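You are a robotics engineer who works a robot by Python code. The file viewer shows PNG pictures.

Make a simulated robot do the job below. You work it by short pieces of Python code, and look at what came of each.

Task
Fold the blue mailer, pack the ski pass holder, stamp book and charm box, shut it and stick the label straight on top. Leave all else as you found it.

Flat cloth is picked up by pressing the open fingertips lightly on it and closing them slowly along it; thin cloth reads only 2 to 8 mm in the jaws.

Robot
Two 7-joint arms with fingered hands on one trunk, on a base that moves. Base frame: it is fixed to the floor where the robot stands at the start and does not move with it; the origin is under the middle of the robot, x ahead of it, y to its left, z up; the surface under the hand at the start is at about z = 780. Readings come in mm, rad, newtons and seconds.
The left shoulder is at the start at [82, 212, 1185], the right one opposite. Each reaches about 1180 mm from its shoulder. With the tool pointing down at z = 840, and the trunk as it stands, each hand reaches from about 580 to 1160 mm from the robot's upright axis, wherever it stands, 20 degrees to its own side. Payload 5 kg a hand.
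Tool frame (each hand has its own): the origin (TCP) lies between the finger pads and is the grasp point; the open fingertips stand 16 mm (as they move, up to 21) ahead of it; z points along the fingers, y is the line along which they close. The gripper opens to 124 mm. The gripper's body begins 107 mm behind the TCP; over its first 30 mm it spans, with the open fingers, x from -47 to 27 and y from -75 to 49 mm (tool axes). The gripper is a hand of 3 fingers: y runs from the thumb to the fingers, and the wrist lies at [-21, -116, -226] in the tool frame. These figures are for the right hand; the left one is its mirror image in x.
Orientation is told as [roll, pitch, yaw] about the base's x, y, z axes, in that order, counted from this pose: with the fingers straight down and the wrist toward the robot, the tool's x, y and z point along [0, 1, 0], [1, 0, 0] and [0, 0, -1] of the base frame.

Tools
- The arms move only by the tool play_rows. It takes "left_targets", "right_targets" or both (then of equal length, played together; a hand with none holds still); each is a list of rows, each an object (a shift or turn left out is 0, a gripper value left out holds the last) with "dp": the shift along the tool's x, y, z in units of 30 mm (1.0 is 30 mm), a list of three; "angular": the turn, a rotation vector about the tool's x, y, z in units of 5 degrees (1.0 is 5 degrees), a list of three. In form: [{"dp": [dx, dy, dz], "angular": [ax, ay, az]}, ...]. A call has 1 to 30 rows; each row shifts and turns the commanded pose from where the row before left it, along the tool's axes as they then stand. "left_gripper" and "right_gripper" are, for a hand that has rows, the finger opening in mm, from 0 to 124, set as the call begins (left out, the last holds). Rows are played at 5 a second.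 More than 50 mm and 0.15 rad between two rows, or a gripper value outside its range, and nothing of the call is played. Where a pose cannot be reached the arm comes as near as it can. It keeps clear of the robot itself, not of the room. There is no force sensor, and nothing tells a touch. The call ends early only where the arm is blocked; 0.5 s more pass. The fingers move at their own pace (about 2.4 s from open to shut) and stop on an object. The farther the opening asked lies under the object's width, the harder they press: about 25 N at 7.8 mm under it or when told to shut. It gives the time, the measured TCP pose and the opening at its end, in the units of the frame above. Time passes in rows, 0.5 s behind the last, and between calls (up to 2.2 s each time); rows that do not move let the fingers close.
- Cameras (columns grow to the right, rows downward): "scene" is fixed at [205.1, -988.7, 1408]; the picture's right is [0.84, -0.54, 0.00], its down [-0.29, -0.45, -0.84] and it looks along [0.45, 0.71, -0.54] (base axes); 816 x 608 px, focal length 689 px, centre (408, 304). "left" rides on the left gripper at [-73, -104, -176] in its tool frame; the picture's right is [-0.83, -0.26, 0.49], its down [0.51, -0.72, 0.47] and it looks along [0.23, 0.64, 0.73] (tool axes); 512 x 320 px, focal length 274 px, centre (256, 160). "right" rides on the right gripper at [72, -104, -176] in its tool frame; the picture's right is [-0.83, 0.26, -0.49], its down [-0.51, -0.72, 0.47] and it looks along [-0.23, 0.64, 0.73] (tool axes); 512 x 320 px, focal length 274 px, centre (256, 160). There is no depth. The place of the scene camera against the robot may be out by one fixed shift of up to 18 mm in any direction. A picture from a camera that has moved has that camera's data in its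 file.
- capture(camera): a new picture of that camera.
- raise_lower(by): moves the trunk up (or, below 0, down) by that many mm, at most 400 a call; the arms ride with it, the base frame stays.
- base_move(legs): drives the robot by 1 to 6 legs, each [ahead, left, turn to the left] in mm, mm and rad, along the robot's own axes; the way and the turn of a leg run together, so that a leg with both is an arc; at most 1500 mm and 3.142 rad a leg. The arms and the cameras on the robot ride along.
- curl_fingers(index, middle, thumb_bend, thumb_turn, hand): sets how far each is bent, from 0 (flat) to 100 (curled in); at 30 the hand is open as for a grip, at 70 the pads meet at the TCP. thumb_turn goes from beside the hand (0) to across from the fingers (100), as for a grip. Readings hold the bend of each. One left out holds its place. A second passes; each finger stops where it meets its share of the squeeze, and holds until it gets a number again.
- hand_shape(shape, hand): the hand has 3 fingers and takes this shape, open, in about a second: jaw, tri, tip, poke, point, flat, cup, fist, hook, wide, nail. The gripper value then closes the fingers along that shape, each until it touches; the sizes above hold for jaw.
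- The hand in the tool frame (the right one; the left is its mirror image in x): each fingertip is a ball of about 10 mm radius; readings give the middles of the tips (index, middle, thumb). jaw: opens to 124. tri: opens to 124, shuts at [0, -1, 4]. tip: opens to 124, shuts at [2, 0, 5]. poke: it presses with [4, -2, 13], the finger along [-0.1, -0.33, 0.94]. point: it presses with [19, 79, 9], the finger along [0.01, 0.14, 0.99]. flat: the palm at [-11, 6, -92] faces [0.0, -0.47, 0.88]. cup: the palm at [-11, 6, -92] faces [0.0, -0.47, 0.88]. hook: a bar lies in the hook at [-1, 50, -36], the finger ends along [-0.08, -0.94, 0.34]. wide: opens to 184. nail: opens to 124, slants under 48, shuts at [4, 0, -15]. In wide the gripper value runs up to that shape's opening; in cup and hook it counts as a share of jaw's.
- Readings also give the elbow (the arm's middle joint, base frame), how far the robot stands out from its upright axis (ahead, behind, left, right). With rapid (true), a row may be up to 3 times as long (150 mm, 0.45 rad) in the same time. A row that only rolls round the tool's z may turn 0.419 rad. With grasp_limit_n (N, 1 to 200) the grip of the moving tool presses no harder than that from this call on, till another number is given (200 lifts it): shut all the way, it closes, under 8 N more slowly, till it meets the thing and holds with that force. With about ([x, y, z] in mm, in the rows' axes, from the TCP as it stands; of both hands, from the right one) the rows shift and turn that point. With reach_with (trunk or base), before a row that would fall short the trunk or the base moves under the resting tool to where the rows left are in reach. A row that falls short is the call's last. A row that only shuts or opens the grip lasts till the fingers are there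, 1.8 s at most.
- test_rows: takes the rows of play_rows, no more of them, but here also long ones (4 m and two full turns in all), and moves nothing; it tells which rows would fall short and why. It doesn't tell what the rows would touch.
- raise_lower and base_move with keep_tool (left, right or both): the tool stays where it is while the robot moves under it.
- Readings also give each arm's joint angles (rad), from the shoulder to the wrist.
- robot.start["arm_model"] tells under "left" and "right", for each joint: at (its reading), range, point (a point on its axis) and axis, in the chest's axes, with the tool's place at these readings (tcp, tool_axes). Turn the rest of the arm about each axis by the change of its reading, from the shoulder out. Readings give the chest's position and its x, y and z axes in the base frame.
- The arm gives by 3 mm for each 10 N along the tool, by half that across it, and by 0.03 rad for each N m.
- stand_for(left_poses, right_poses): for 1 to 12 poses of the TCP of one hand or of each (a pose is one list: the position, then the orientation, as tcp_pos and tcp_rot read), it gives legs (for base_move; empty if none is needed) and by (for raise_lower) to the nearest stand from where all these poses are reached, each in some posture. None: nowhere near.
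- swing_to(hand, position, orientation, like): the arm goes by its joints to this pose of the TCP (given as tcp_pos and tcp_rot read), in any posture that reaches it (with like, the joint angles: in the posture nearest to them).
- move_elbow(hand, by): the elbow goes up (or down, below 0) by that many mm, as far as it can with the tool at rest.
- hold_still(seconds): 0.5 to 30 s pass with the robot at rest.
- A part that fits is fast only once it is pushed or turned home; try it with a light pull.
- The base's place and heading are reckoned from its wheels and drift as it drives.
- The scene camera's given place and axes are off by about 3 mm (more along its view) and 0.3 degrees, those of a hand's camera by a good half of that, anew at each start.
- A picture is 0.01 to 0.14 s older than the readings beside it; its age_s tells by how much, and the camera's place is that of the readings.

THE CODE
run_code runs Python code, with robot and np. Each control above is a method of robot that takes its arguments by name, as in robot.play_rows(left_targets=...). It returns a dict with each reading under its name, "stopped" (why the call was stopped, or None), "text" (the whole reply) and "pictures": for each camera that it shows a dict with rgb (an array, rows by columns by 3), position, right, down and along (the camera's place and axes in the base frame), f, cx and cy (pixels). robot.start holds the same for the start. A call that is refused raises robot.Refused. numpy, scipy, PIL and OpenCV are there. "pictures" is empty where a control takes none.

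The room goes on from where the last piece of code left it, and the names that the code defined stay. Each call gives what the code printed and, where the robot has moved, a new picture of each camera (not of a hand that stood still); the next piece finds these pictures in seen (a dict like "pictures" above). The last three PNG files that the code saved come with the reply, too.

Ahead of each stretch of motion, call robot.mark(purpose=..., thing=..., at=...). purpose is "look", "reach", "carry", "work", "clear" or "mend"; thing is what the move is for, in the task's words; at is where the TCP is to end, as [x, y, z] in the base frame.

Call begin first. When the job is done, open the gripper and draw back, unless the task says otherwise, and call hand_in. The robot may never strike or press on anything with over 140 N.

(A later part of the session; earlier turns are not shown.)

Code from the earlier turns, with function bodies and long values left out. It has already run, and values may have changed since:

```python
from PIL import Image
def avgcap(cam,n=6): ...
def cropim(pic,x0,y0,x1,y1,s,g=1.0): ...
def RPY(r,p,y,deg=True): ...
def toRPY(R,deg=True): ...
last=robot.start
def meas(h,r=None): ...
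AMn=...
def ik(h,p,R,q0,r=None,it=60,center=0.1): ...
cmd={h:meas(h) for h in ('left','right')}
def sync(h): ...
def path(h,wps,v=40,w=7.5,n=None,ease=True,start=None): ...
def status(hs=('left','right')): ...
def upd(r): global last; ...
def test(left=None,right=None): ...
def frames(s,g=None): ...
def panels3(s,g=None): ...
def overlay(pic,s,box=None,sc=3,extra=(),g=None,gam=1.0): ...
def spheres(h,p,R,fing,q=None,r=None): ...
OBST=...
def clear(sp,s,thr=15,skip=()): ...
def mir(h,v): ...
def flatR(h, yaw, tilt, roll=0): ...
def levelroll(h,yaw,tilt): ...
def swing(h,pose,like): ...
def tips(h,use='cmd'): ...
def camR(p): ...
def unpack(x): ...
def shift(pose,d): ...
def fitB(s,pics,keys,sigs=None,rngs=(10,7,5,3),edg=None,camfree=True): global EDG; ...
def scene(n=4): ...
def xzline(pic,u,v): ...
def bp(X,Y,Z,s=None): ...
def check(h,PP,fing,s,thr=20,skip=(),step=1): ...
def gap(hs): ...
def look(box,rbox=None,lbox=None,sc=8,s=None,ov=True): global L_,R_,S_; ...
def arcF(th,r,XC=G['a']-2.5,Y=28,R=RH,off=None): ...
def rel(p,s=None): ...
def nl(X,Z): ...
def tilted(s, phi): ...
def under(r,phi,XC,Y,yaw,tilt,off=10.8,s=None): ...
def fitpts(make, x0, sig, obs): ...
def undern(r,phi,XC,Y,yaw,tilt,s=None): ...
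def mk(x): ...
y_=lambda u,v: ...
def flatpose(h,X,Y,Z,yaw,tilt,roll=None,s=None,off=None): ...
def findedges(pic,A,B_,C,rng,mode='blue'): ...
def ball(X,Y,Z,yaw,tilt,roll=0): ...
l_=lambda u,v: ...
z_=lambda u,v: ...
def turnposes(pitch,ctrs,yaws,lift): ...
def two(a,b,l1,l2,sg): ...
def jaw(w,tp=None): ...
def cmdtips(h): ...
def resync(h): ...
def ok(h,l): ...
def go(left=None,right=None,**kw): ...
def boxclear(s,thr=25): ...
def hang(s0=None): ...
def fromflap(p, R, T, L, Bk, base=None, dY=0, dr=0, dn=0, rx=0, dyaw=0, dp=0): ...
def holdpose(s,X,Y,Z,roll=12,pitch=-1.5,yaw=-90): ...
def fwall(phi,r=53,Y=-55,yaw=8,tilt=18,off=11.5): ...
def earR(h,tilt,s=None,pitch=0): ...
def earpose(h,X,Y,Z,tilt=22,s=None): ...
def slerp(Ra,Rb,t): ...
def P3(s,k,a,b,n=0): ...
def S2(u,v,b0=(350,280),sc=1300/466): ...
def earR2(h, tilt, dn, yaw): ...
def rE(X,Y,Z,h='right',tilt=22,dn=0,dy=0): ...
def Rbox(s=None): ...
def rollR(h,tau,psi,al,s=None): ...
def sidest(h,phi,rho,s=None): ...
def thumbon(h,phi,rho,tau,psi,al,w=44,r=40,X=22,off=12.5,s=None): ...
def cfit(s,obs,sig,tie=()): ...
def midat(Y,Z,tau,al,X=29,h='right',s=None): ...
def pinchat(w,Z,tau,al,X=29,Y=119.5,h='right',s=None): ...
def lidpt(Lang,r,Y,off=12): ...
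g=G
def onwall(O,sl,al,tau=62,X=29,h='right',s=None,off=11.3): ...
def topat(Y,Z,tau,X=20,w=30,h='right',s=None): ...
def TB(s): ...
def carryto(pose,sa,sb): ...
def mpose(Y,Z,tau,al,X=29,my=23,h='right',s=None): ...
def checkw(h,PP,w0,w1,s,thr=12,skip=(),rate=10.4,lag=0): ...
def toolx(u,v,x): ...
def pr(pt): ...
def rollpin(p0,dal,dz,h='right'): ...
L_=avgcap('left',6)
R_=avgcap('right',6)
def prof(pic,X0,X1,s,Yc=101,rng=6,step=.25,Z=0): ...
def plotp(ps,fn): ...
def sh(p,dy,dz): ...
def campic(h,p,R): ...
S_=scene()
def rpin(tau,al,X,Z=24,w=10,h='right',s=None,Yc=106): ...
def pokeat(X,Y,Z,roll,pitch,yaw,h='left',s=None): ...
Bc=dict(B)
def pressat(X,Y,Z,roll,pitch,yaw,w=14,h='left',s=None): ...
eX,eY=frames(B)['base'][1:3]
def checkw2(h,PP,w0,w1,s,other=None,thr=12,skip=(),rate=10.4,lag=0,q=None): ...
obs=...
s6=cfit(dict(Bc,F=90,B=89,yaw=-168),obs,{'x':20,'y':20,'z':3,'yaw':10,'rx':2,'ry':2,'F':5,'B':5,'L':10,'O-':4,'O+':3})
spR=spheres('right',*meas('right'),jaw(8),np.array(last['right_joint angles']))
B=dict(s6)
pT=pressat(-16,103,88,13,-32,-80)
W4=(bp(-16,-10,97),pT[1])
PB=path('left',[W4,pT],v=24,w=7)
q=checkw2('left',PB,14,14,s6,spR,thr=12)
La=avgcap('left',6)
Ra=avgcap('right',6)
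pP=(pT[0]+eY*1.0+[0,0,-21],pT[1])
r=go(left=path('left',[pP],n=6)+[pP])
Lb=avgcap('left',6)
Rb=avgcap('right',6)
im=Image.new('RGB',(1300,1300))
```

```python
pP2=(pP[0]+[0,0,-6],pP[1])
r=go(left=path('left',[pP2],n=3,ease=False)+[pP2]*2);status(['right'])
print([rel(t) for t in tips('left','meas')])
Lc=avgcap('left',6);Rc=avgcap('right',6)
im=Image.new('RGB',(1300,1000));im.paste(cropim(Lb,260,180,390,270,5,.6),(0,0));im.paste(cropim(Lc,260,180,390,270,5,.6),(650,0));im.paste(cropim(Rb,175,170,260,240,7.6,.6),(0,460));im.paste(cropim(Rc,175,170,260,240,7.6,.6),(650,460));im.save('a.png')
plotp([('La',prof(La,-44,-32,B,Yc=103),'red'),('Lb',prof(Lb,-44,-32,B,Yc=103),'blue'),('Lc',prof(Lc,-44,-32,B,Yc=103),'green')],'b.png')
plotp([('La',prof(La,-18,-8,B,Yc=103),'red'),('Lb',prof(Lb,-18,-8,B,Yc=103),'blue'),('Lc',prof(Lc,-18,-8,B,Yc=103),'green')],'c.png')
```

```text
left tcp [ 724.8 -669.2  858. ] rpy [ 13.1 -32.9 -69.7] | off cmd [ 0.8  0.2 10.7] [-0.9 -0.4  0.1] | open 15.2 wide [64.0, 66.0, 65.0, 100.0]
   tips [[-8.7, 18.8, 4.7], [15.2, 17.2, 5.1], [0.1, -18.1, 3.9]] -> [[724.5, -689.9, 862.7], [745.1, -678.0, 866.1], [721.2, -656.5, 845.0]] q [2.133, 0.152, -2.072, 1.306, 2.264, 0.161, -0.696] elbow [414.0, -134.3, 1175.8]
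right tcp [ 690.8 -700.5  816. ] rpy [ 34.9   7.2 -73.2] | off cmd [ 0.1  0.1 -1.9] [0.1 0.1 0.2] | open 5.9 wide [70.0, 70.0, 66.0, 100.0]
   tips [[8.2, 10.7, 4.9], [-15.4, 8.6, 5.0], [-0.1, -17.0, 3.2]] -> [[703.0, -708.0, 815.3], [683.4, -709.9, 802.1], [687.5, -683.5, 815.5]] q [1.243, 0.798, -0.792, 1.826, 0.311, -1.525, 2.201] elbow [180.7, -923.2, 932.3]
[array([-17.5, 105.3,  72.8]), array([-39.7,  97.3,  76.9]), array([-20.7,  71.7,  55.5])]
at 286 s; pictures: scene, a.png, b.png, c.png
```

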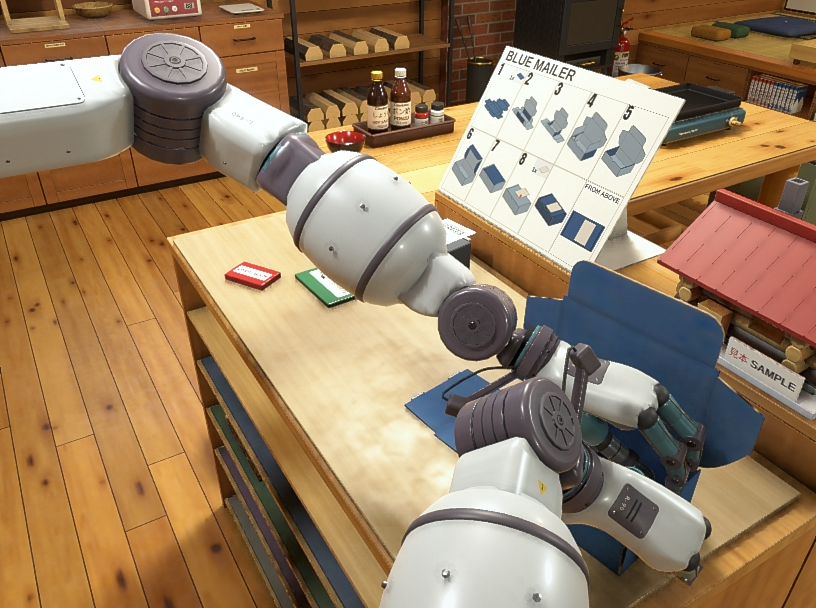

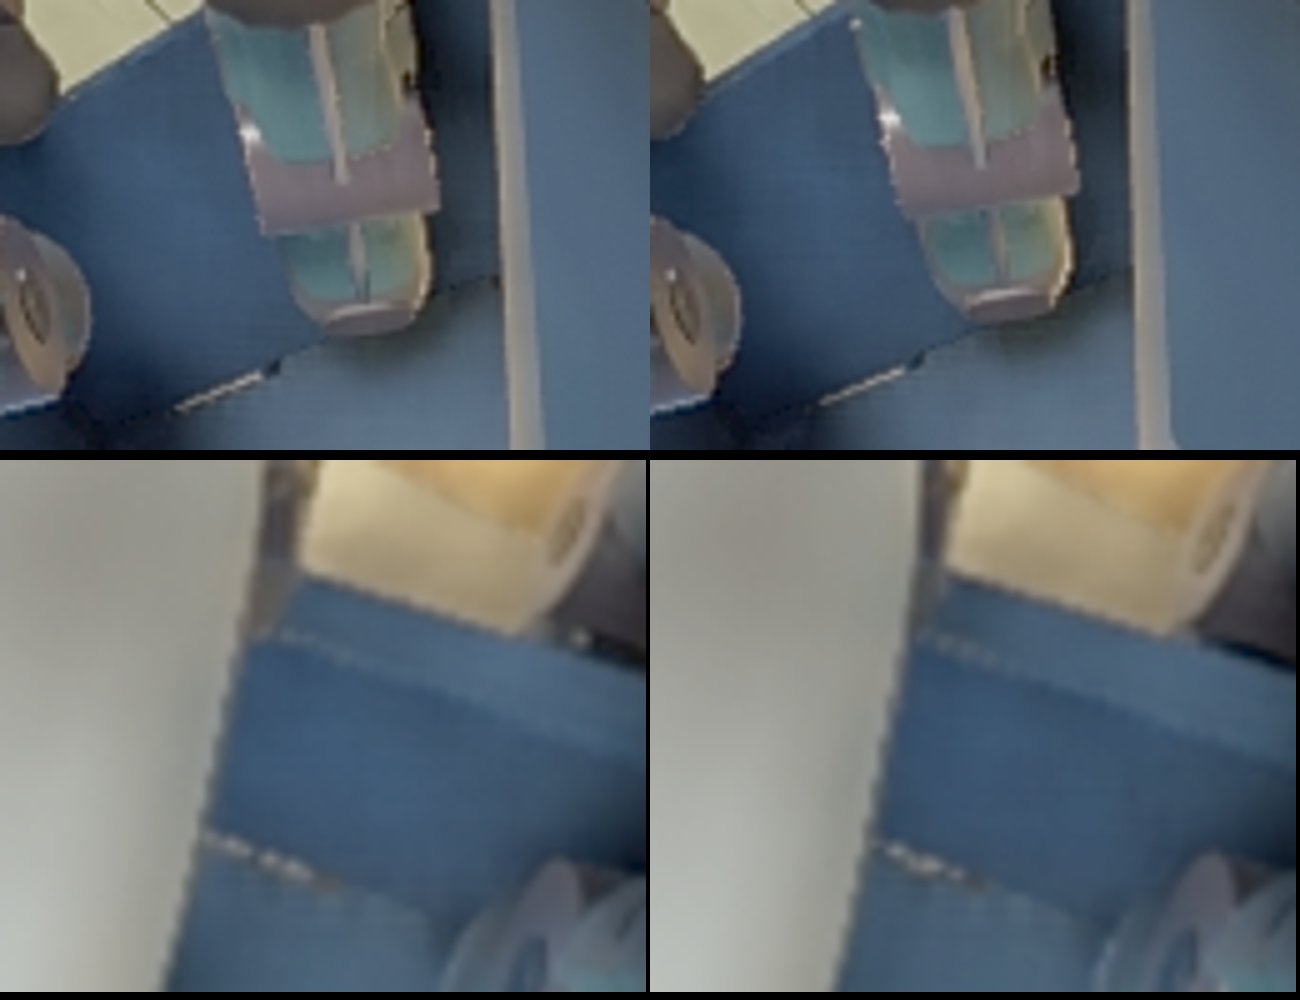

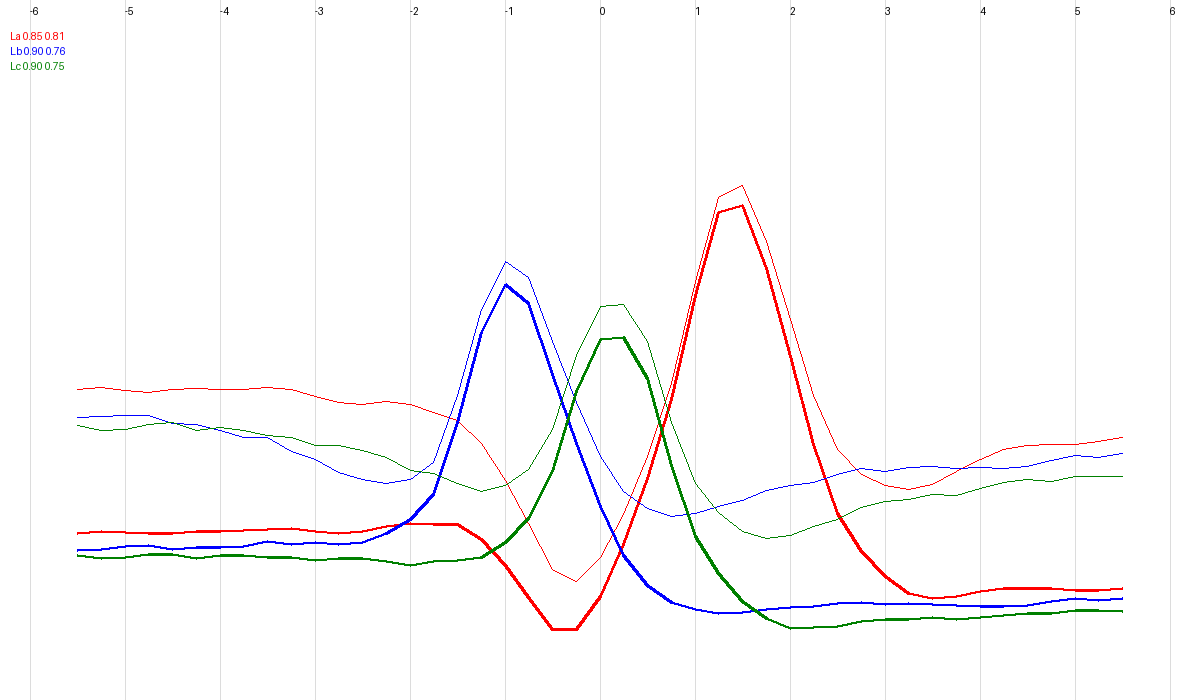

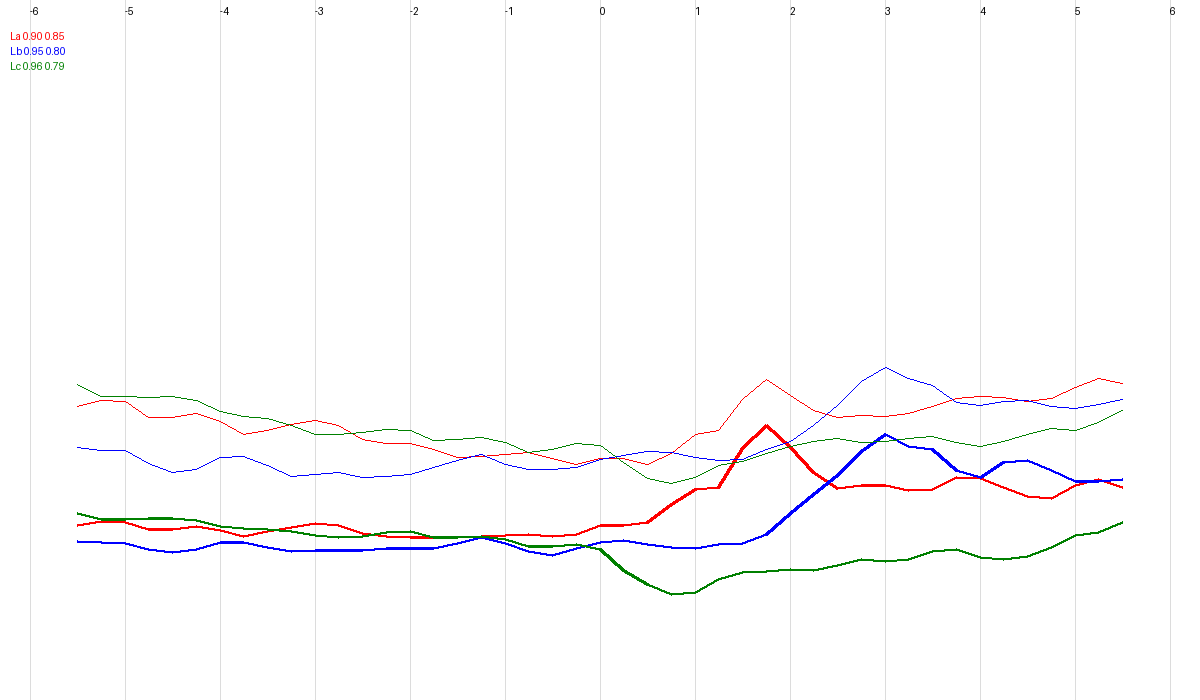

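```python
upd(robot.hold_still(seconds=6))
r=go(right=[cmd['right']]*3,rg=24,quiet=True)
Ld=avgcap('left',6)
up=(pT[0]+[0,0,2],pT[1])
r=go(left=path('left',[up],n=6));status(['right'])
Le=avgcap('left',6);Re=avgcap('right',6)
im=Image.new('RGB',(1300,1000));im.paste(cropim(Ld,260,180,390,270,5,.6),(0,0));im.paste(cropim(Le,260,200,390,290,5,.6),(650,0));im.paste(cropim(Rc,175,170,260,240,7.6,.6),(0,460));im.paste(cropim(Re,175,170,260,240,7.6,.6),(650,460));im.save('a.png')
plotp([('La',prof(La,-44,-32,B,Yc=103),'red'),('Ld',prof(Ld,-44,-32,B,Yc=103),'blue'),('Le',prof(Le,-44,-32,B,Yc=103),'green')],'b.png')
```

```text
left tcp [ 725.  -668.   874.5] rpy [ 13.1 -32.1 -69.7] | off cmd [ 1.3  0.4 -1.8] [-0.1 -0.1  0.1] | open 13.8 wide [66.0, 66.0, 66.0, 100.0]
   tips [[-8.8, 15.9, 4.6], [15.2, 17.2, 5.1], [0.1, -18.1, 3.9]] -> [[723.8, -686.5, 877.5], [745.3, -676.9, 882.3], [721.3, -655.2, 861.7]] q [2.182, 0.148, -2.094, 1.326, 2.354, 0.15, -0.744] elbow [414.6, -135.3, 1201.2]
right tcp [ 692.5 -699.8  814.5] rpy [ 34.9   7.3 -73.2] | off cmd [ 1.8  0.8 -3.4] [0.2 0.2 0.2] | open 25.8 wide [63.0, 62.0, 62.0, 100.0]
   tips [[9.7, 20.3, 5.1], [-14.8, 22.2, 4.4], [0.4, -23.5, 3.1]] -> [[708.8, -716.1, 813.3], [689.2, -722.2, 799.7], [687.7, -676.6, 815.2]] q [1.243, 0.796, -0.791, 1.822, 0.312, -1.524, 2.201] elbow [183.2, -922.9, 932.4]
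at 296 s; pictures: scene, right, left, a.png, b.png
```

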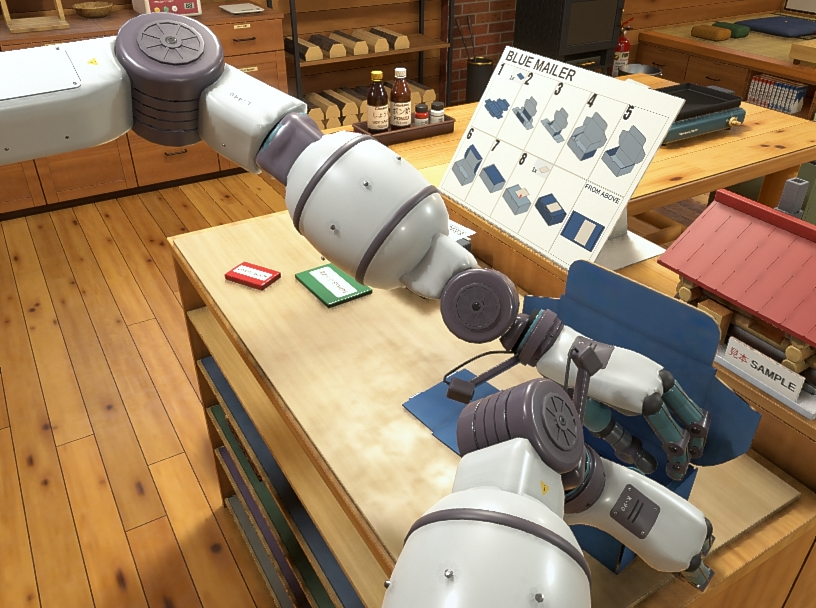

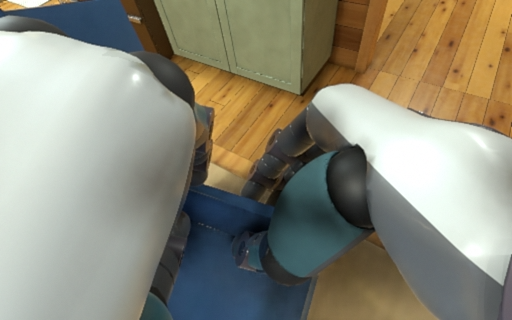

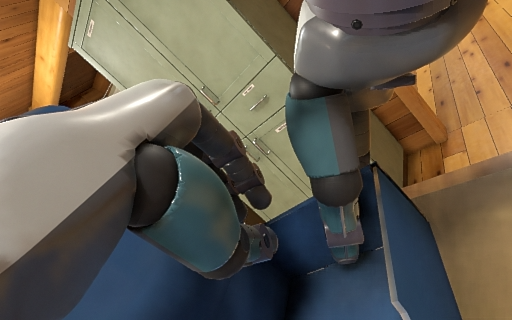

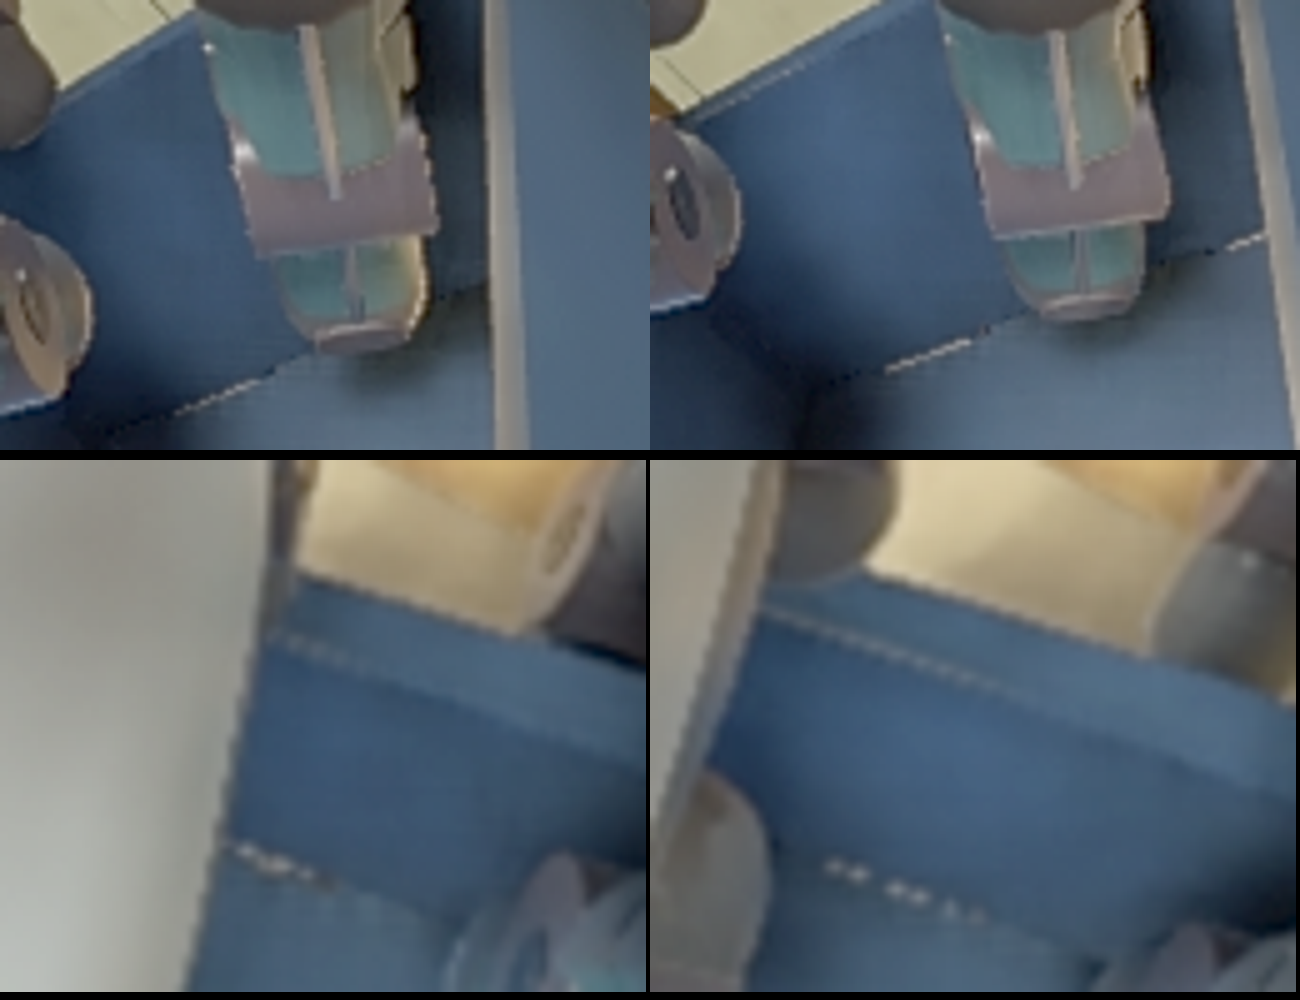

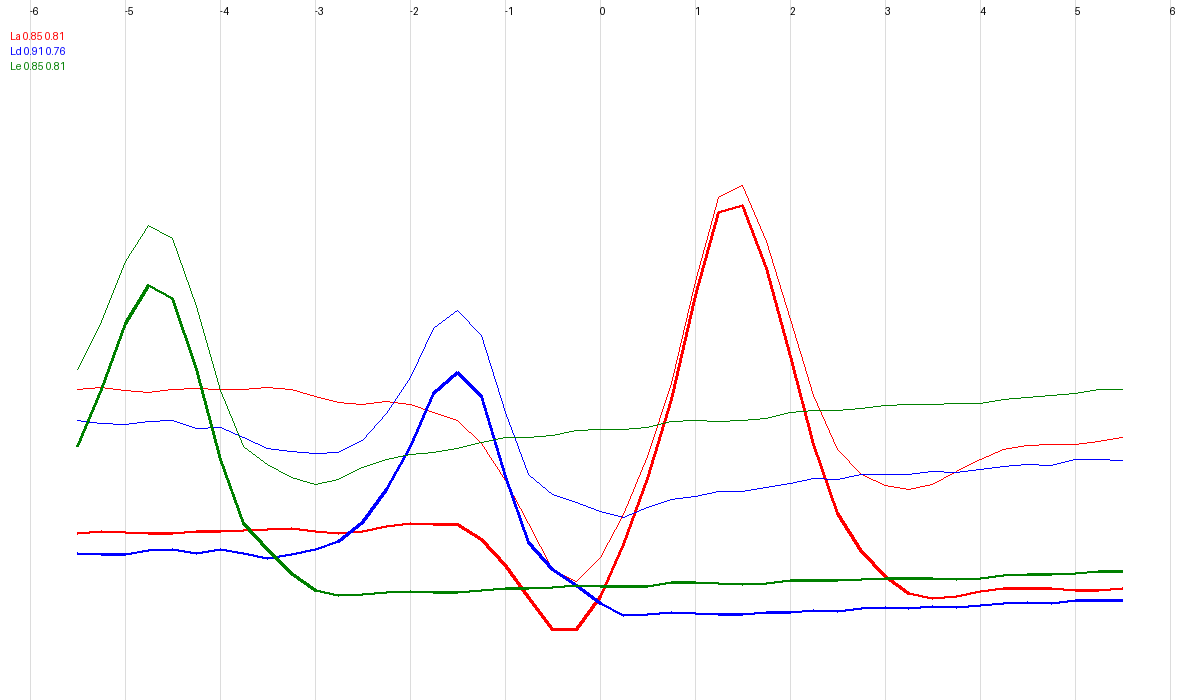

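```python
r=go(right=[(cmd['right'][0]+[0,0,2],cmd['right'][1])]*3,rg=46)
Lf=avgcap('left',6);Rf=avgcap('right',6)
im=Image.new('RGB',(1300,1000));im.paste(cropim(Le,260,200,390,290,5,.6),(0,0));im.paste(cropim(Lf,260,200,390,290,5,.6),(650,0));im.paste(cropim(Re,175,170,260,240,7.6,.6),(0,460));im.paste(cropim(Rf,175,170,260,240,7.6,.6),(650,460));im.save('a.png')
plotp([('La',prof(La,-44,-32,B,Yc=101),'red'),('Le',prof(Le,-44,-32,B,Yc=99),'blue'),('Lf',prof(Lf,-44,-32,B,Yc=99),'green')],'b.png')
```

```text
right tcp [ 693.  -697.9  817.8] rpy [ 35.    7.4 -73.3] | off cmd [ 2.3  2.7 -2.1] [0.4 0.1 0.1] | open 46.9 wide [55.0, 55.0, 55.0, 100.0]
   tips [[8.1, 32.7, 4.5], [-15.5, 33.4, 4.1], [0.3, -33.6, 3.2]] -> [[711.2, -726.4, 814.5], [692.2, -731.1, 801.4], [685.3, -665.1, 819.7]] q [1.243, 0.798, -0.789, 1.827, 0.314, -1.529, 2.199] elbow [180.0, -923.9, 932.8]
at 298 s; pictures: scene, right, a.png, b.png
```

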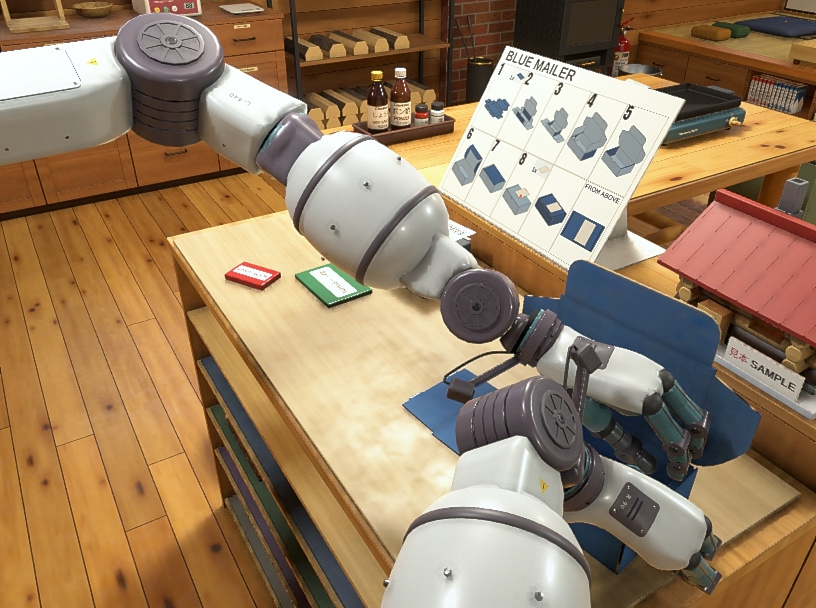

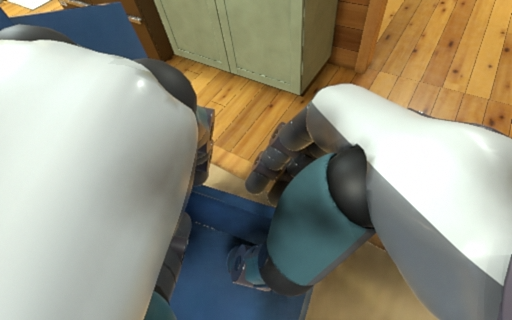

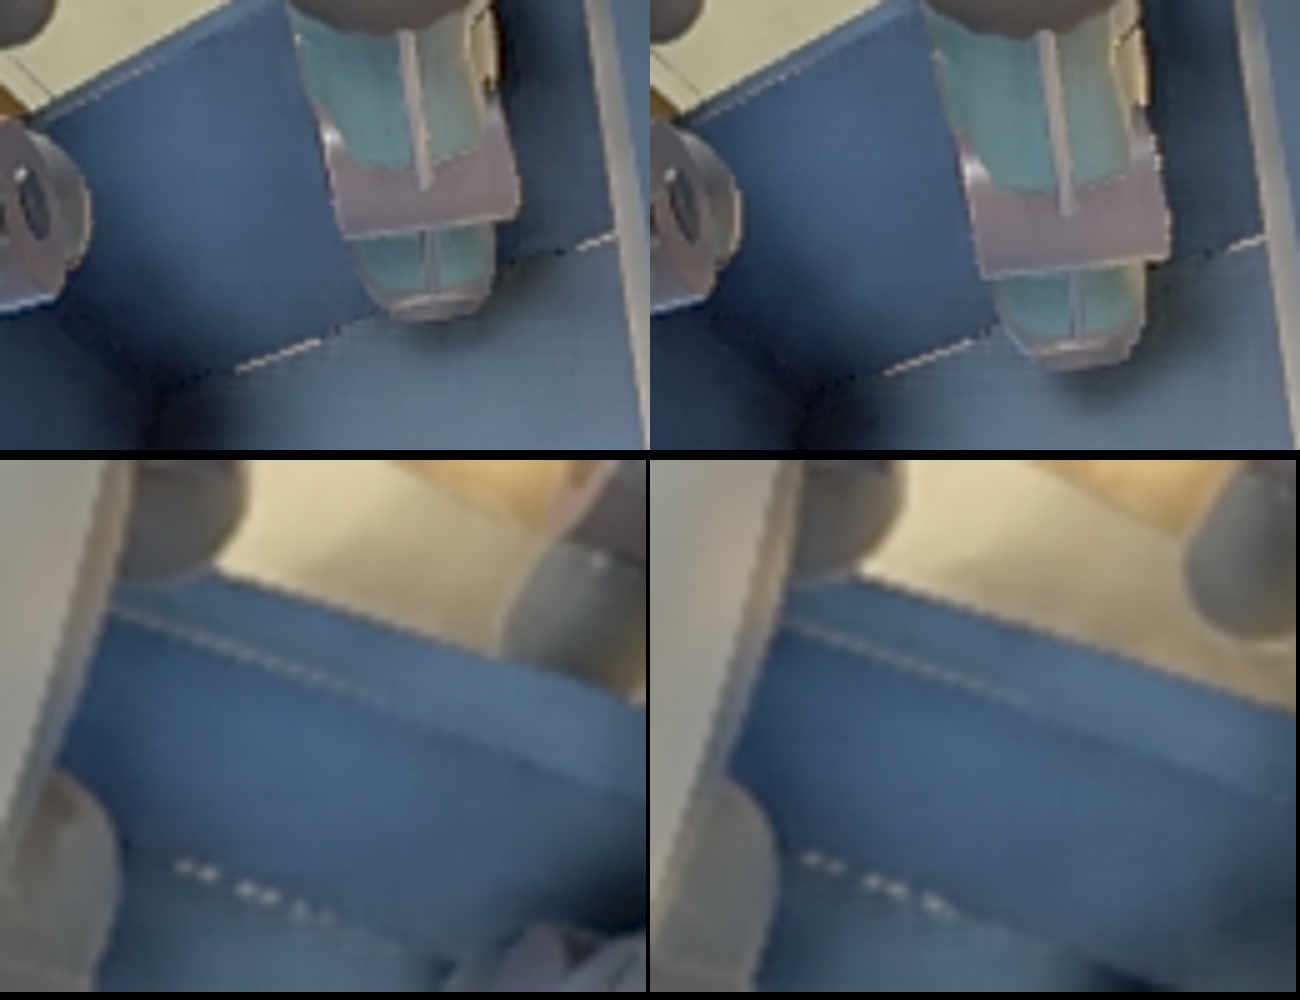

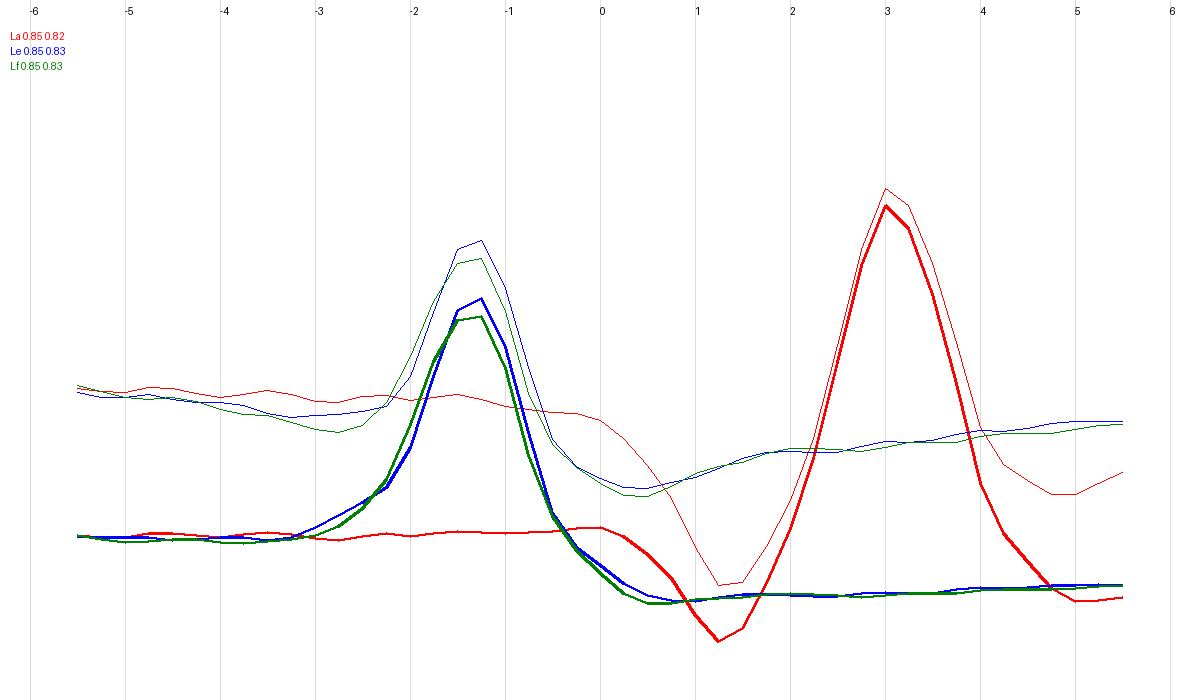

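```python
S_=scene();L_,R_=Lf,Rf
s0=dict(B,z=788.5,rx=0,ry=0);s0['x']-=eY[0]*3;s0['y']-=eY[1]*3
overlay(S_,s0,(390,240,780,590),3.3).save('a.png');overlay(L_,s0,(250,140,470,320),5.5).save('c.png')
print(s0)
```

```text
{'x': np.float64(685.5903442701366), 'y': np.float64(-587.8353919222445), 'z': 788.5, 'yaw': np.float64(-169.78001372899084), 'F': np.float64(89.4958183805757), 'B': np.float64(89.30604337512752), 'L': np.float64(1.5539304925871396), 'T': np.float64(0.683572577249176), 'FE+': np.float64(83.05065767961152), 'FE-': np.float64(89.95748478860084), 'BE+': np.float64(90.62153188582342), 'BE-': np.float64(78.99726074502358), 'W+': 0.0, 'W-': 0.0, 'O+': np.float64(90.01947547774424), 'O-': np.float64(0.8709708857702916), 'R+': 90.0, 'R-': 0.0, 'I+': 90.0, 'I-': 0.0, 'rx': 0, 'ry': 0}
at 298 s; pictures: a.png, c.png
```

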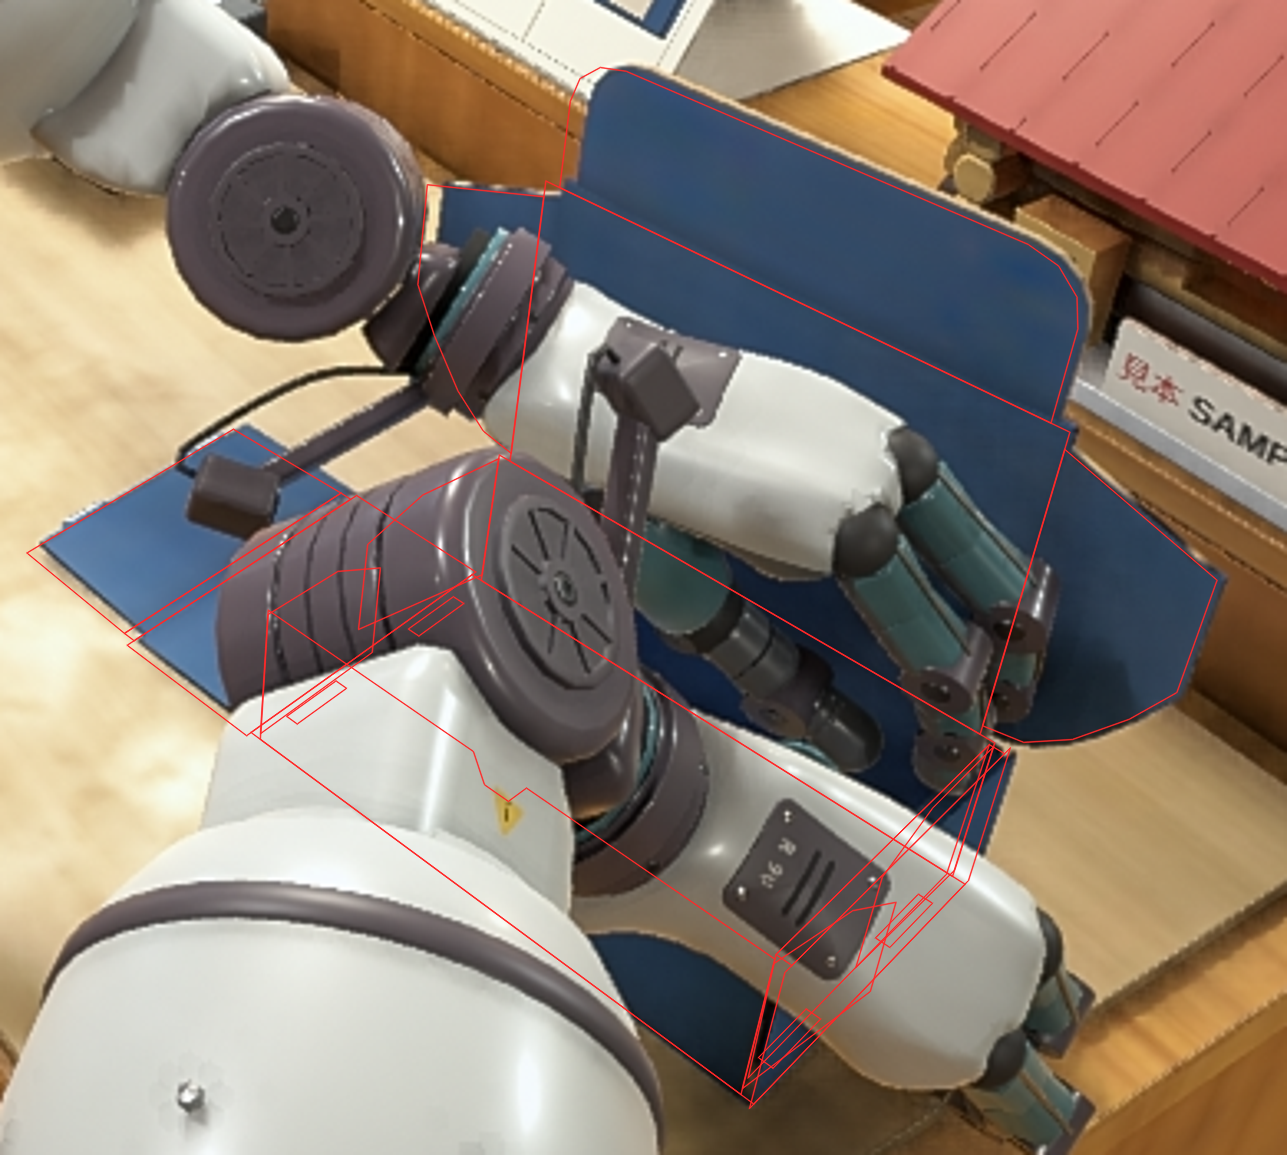

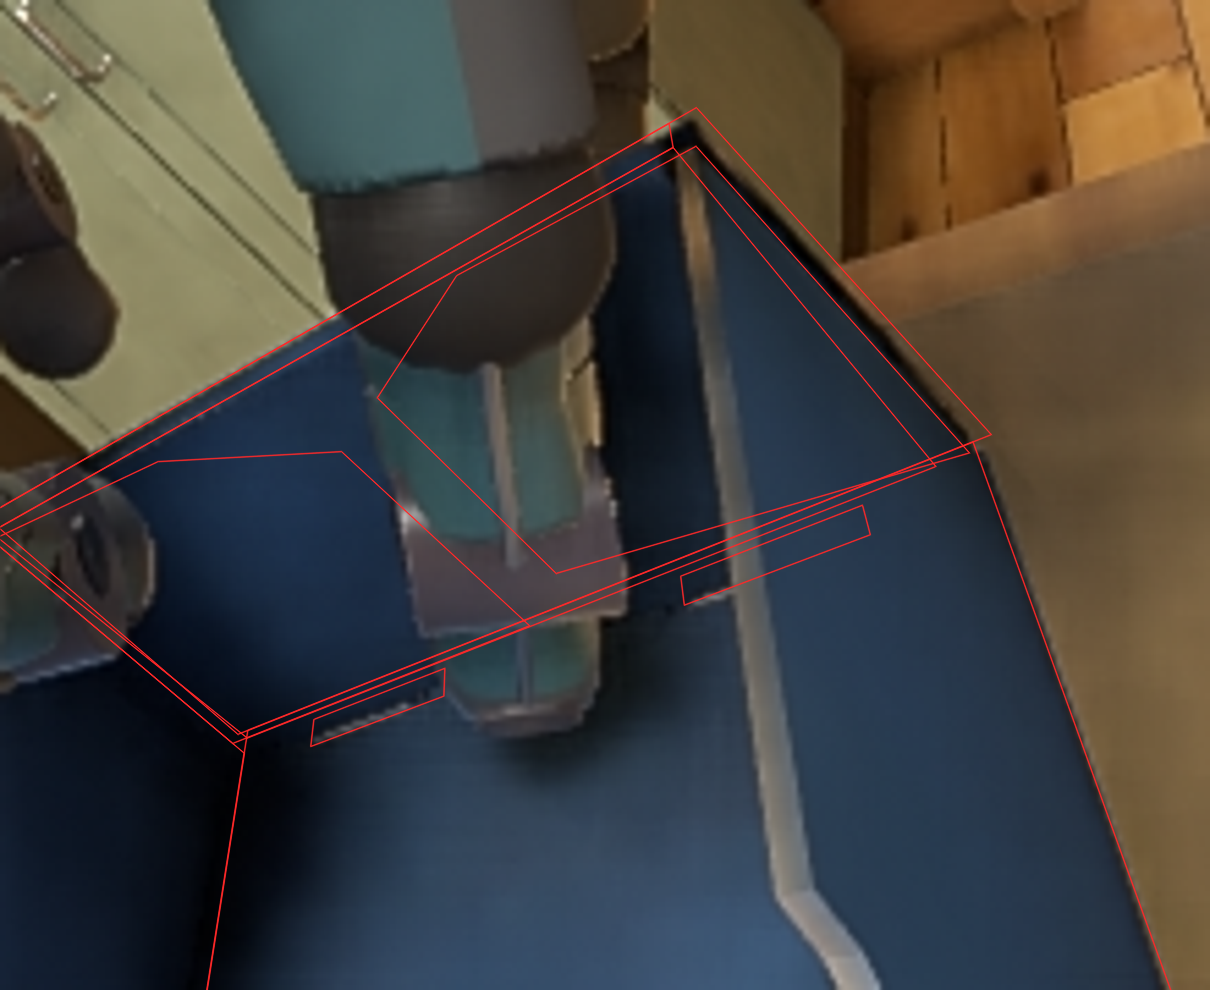

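```python
obs=[(L_,(250,140),5.5,[('F',g['hf'],g['bw'],687,165),('F',0,g['bw'],972,443),('F',g['hf'],11,792,893),('O+',g['ho'],g['so'],692,120)]),
(S_,(390,240),3.3,[('I-',g['hi'],g['si1'],41,546),('W+',g['wl'],g['w2'],1226,574),('O+',g['ho'],-g['so'],1017,752),('O+',0,g['so'],750,1103),('O-',g['ho'],g['so'],138,639),('L',g['ld'],-g['lw'],562,181)])]
B=cfit(s0,obs,{'x':20,'y':20,'z':.7,'yaw':10,'F':3,'B':2,'L':3,'O-':2});YB=B['yaw']+180;eX,eY=frames(B)['base'][1:3]
SEQ=[(30,0,13,24,4),(50,0,22,24,10),(70,0,33,22,16),(88,0,42,18,20),(91.5,36,50,10,22),(91.5,86,59,3,24)]
def lseq(s=None):
    out=[]
    for phi,rho,tau,psi,al in SEQ:
        out.append(thumbon('left',phi,rho,tau,psi,al,r=42,X=26,off=13.5 if rho==0 else 16,s=s))
    out+= [(midat(119.5,44,62,20,h='left',s=s),sidest('left',91,105,s)),(midat(119.5,29,62,10,h='left',s=s),sidest('left',91,135,s))]
    return out
pf=(bp(66,40,43),RPY(33,0,YB));qr,e=ik('right',*pf,np.array(last['right_joint angles']),it=100);spF=spheres('right',*pf,jaw(3),qr);print(qr,e,clear(spF,B,20,skip=('F',)))
q=np.array([1.2,.9,-1.2,2.0,.5,-.5,0.])
for p,st in lseq():
    q,e=ik('left',*p,q,it=100);sp=spheres('left',*p,jaw(44),q)
    print(p[0],toRPY(p[1]),q,round(e,1),gap([sp,spF]),clear(sp,st,12))
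```

```text
{'x': 689.6, 'y': -586.4, 'z': 787.3, 'yaw': -170.9, 'F': 89.2, 'B': 88.5, 'L': 1.5, 'O-': 0.4} err [1.8 8.4 1.4 1.6 0.2 1.3 0.7 0.6 0.4 1.8]
[ 1.3  1.  -0.8  1.7  1.4 -0.9  0.5] 3.645217437145394e-13 {('middle', 'O+'): 18.0, ('middle', 'R+'): 12.5, ('palm', 'R+'): 18.0, ('middle', 'I+'): 12.0, ('palm', 'I+'): 19.4}
[ 636.  -348.3  830.1] [-78.6   3.7  75. ] [ 0.6 -0.1 -0.4  1.9 -1.  -1.   2.4] 0.0 (225.3, 'thumb', 'index') {('thumb', 'I-'): -3.4, ('wrist', 'mat'): 11.4}
[ 639.6 -369.7  860.2] [-72.1   9.1  74.7] [ 0.7 -0.1 -0.5  1.9 -0.8 -1.2  2.3] 0.0 (206.5, 'thumb', 'index') {('thumb', 'I-'): -0.5}
[ 643.7 -401.   881. ] [-63.1  14.8  76.3] [ 0.8 -0.1 -0.5  1.9 -0.7 -1.5  2.2] 0.0 (181.2, 'thumb', 'index') {('thumb', 'I-'): 1.9}
[ 647.1 -434.4  889.9] [-54.4  19.   80. ] [ 0.9 -0.2 -0.5  1.9 -0.6 -1.7  2.1] 0.0 (143.7, 'wrist', 'cam') {('thumb', 'I-'): 1.9}
[ 648.2 -468.   890.1] [-44.   21.6  88.3] [ 1.  -0.3 -0.5  1.7 -0.7 -1.9  2.2] 0.0 (96.0, 'wrist', 'cam') {('thumb', 'I-'): 4.4}
[ 649.5 -498.7  862.7] [-32.3  24.   95.8] [ 1.1 -0.4 -0.4  1.6 -0.6 -2.   2.2] 0.0 (61.9, 'wrist', 'cam') {('index', 'FE-'): 8.6, ('middle', 'FE-'): 2.2, ('index', 'O-'): 3.5, ('middle', 'O-'): -1.2, ('index', 'R-'): 4.2, ('middle', 'R-'): 5.0, ('index', 'I-'): 9.7, ('middle', 'I-'): 10.7, ('thumb', 'I-'): 4.4}
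[ 657.5 -497.   853.2] [-28.   20.   99.1] [ 1.1 -0.4 -0.4  1.5 -0.6 -2.   2.2] 19.3 (47.5, 'wrist', 'cam') {('index', 'FE-'): 8.6, ('middle', 'FE-'): 4.0, ('index', 'BE-'): 6.1, ('index', 'O-'): 4.3, ('middle', 'O-'): 0.1, ('index', 'R-'): 7.9, ('middle', 'R-'): 6.5, ('thumb', 'I-'): 6.3}
[ 658.  -500.3  833.3] [-28.   10.   99.1] [ 1.2 -0.4 -0.5  1.4 -0.8 -2.   2.2] 29.9 (2.8, 'wrist', 'cam') {('index', 'FE-'): 6.1, ('middle', 'FE-'): 4.0, ('index', 'BE-'): 3.7, ('index', 'O-'): 2.1, ('middle', 'O-'): -0.2, ('index', 'R-'): 7.0, ('thumb', 'I-'): 8.8}
at 298 s; pictures: none, as the robot has not moved
```

```python
B['z']=788.3
OBST.update({'book':((612,-80,700),(708,58,799)),'charm':((495,40,700),(605,145,807)),'pass':((725,20,700),(855,145,797))})
def margin(h,q): rg=AMn[h]['rg'];m=np.minimum(q-rg[:,0],rg[:,1]-q);return round(float(m.min()),2),int(m.argmin())+1
def pressR(X,Y,Z,s,roll=-13,pitch=-32,yaw=82,w=14): return pressat(X,Y,Z,roll,pitch,yaw,w=w,h='right',s=s)
for x,y,yb in ((640,-355,-15),(640,-400,-15),(640,-400,-25),(680,-400,-15),(640,-450,-25),(660,-380,-20),(660,-380,-5)):
    s=dict(B,x=x,y=y,yaw=yb-180);q=np.array([1.2,.9,-1.2,2.0,.5,-.5,0.]);res=[]
    L=lseq(s)+[(rpin(55,7,9,Z=27,h='left',s=s),sidest('left',90,180,s))]
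    for p,st in L:
        q,e=ik('left',*p,q,it=80);res.append((round(e),margin('left',q)[0]))
    p0_,st0=L[0];q0,_=ik('left',*p0_,np.array([1.2,.9,-1.2,2.0,.5,-.5,0.]),it=80);d0=clear(spheres('left',*p0_,jaw(44),q0),None,25)
    qr,e1=ik('right',bp(66,40,43,s),RPY(33,0,yb),np.array([1.3,1,-.8,1.7,1.4,-.9,.5]),it=80)
    q2,e2=ik('right',*pressR(-16,-103,78,s),qr,it=120)
    print(x,y,yb,res,q,'| pf',round(e1),margin('right',qr),'press',round(e2),margin('right',q2),d0, np.array(panels3(s)['I-']).max(0))
```

```text
640 -355 -15 [(0, 0.64), (0, 0.57), (0, 0.5), (0, 0.48), (0, 0.3), (0, 0.22), (0, 0.21), (0, 0.05), (0, 0.33)] [ 0.9 -0.  -0.2  1.9 -0.5 -1.7  1.6] | pf 0 (0.43, 4) press 0 (0.86, 4) {('wrist', 'mat'): 10.6, ('forearm', 'mat'): 24.3, ('middle', 'mat'): 15.2, ('palm', 'mat'): 23.2, ('wrist', 'table'): 17.6, ('forearm', 'table'): 23.8, ('middle', 'table'): 23.0, ('middle', 'book'): 5.3, ('palm', 'book'): 12.0} [ 761.3 -107.5  789.3]
640 -400 -15 [(0, 0.6), (0, 0.55), (0, 0.49), (0, 0.48), (0, 0.26), (0, 0.08), (0, 0.08), (0, 0.17), (0, 0.31)] [ 0.9 -0.1 -0.3  1.9 -0.5 -1.7  1.6] | pf 0 (0.41, 4) press 0 (0.84, 4) {('wrist', 'mat'): 10.6, ('forearm', 'mat'): 23.6, ('middle', 'mat'): 15.2, ('palm', 'mat'): 23.2, ('wrist', 'table'): 17.6, ('forearm', 'table'): 23.0, ('middle', 'table'): 23.0, ('middle', 'book'): 12.4, ('palm', 'book'): 12.0} [ 761.3 -152.5  789.3]
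640 -400 -25 [(0, 0.71), (0, 0.69), (0, 0.62), (0, 0.58), (0, 0.44), (0, 0.36), (0, 0.32), (0, 0.19), (0, 0.36)] [ 1.   0.  -0.3  1.8 -0.3 -1.6  1.6] | pf 0 (0.38, 4) press 0 (0.79, 4) {('wrist', 'mat'): 9.6, ('forearm', 'mat'): -7.2, ('middle', 'mat'): 15.2, ('palm', 'mat'): 23.2, ('wrist', 'table'): 17.4, ('forearm', 'table'): -1.7, ('middle', 'table'): 23.0, ('index', 'disp'): 7.3, ('middle', 'disp'): 4.8, ('wrist', 'book'): 18.1, ('middle', 'book'): 17.1, ('palm', 'book'): 12.3} [ 797.  -156.7  789.3]
680 -400 -15 [(0, 0.6), (0, 0.63), (0, 0.6), (0, 0.58), (0, 0.32), (0, 0.14), (0, 0.08), (0, 0.2), (0, 0.34)] [ 1.  -0.1 -0.3  1.7 -0.5 -1.7  1.7] | pf 0 (0.51, 4) press 0 (0.7, 3) {('wrist', 'mat'): 9.6, ('forearm', 'mat'): -3.3, ('middle', 'mat'): 15.2, ('palm', 'mat'): 23.2, ('wrist', 'table'): 17.4, ('forearm', 'table'): 0.2, ('middle', 'table'): 23.0, ('index', 'disp'): 7.2, ('middle', 'disp'): 11.6, ('wrist', 'book'): 23.5, ('middle', 'book'): 13.4, ('palm', 'book'): 12.0} [ 801.3 -152.5  789.3]
640 -450 -25 [(0, 0.66), (0, 0.68), (0, 0.61), (0, 0.58), (0, 0.39), (0, 0.31), (0, 0.28), (0, 0.14), (0, 0.34)] [ 1.  -0.  -0.4  1.8 -0.4 -1.7  1.7] | pf 0 (0.36, 4) press 0 (0.77, 4) {('wrist', 'mat'): 9.6, ('forearm', 'mat'): -8.3, ('middle', 'mat'): 15.2, ('palm', 'mat'): 23.2, ('wrist', 'table'): 17.4, ('forearm', 'table'): -2.8, ('middle', 'table'): 23.0, ('index', 'disp'): 17.1, ('middle', 'disp'): 13.2} [ 797.  -206.7  789.3]
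660 -380 -20 [(0, 0.67), (0, 0.68), (0, 0.61), (0, 0.58), (0, 0.38), (0, 0.31), (0, 0.28), (0, 0.14), (0, 0.36)] [ 1.  -0.  -0.3  1.8 -0.4 -1.6  1.6] | pf 0 (0.45, 4) press 0 (0.88, 4) {('wrist', 'mat'): 9.6, ('forearm', 'mat'): -5.0, ('middle', 'mat'): 15.2, ('palm', 'mat'): 23.2, ('wrist', 'table'): 17.4, ('forearm', 'table'): -0.6, ('middle', 'table'): 23.0, ('index', 'disp'): 4.8, ('middle', 'disp'): 9.0, ('wrist', 'book'): 15.0, ('middle', 'book'): 14.3, ('palm', 'book'): 12.0} [ 799.7 -133.7  789.3]
660 -380 -5 [(0, 0.51), (0, 0.49), (0, 0.44), (0, 0.45), (0, 0.24), (0, 0.09), (0, 0.08), (0, 0.15), (0, 0.26)] [ 0.9 -0.1 -0.3  1.8 -0.7 -1.7  1.7] | pf 0 (0.52, 4) press 0 (0.81, 2) {('wrist', 'mat'): 12.4, ('middle', 'mat'): 15.2, ('palm', 'mat'): 23.2, ('wrist', 'table'): 20.2, ('middle', 'table'): 23.0, ('middle', 'book'): 5.9, ('palm', 'book'): 12.0} [ 742.  -135.8  789.3]
at 298 s; pictures: none, as the robot has not moved
```

```python
BT=dict(B,x=625,y=-415,yaw=-195,**{'O-':0})
SEQ=[(32,0,17,24,4),(50,0,24,24,10),(70,0,33,22,16),(88,0,42,18,20),(91.5,36,50,10,22),(91.5,86,59,3,24)]
LS=lseq(BT);pS=LS[0][0]
stage=(pS[0]-pS[1][:,2]*75+[0,0,25],pS[1]);print(stage[0],toRPY(stage[1]))
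c=cmd['left']
W=[(bp(-14,-10,100),c[1]),(bp(15,-130,125),slerp(c[1],stage[1],.25)),(np.array([600,-320,925.]),slerp(c[1],stage[1],.6)),stage]
PL=path('left',W,v=36,w=8);print(len(PL))
spR=spheres('right',*meas('right'),jaw(46),np.array(last['right_joint angles']))
q=checkw2('left',PL,14,44,B,spR,thr=16,lag=-4);print(q)
roll=path('left',[pS]+[p for p,_ in LS[1:]]+[rpin(55,7,9,Z=27,h='left',s=BT)],v=20,w=7,start=stage)
test(left=PL+roll)
q=checkw2('left',roll,44,44,None,None,thr=10,q=q);print(q)
```

```text
[ 617.4 -130.7  879.8] [-74.6   3.7  50.9]
19
[ 1.5  1.2 -1.5  2.1  2.8  0.9  0.1]
left 38 left hand would fall short: row 13, 14, 15, 16, 17, 18, 19 (row 13: joint 5 at its end (1 is at the shoulder); short by 21.0 mm and 0.07 rad; another posture of the arm reaches the last pose; with reach_with the robot looks for a place from which the rows are in reach)
left fingertips at the last pose, as now bent (base frame): [[656.0, -295.0, 815.0], [637.0, -291.0, 802.0], [640.0, -327.0, 815.0]]
5 [ 670.8 -187.1  846.5] 44 25.1 {} 
6 [ 667.4 -197.6  862.1] 44 70.2 {} 
7 [ 663.2 -212.2  873.8] 44 122.2 {} 
8 [ 658.2 -228.5  882.5] 44 175.3 {} 
9 [ 652.7 -245.8  888.7] 44 229.8 {} 
10 [ 646.3 -263.7  890.9] 44 259.9 {} 
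11 [ 639.  -281.4  891. ] 44 13.3 {} 
17 [ 637.8 -315.3  822.5] 44 0.0 {('middle', 'mat'): 8.0} 
18 [ 642.2 -309.5  817.7] 44 0.0 {('middle', 'mat'): 3.4} 
[ 0.9 -0.2 -0.2  1.9  2.5  1.6 -1.6]
at 298 s; pictures: scene
```

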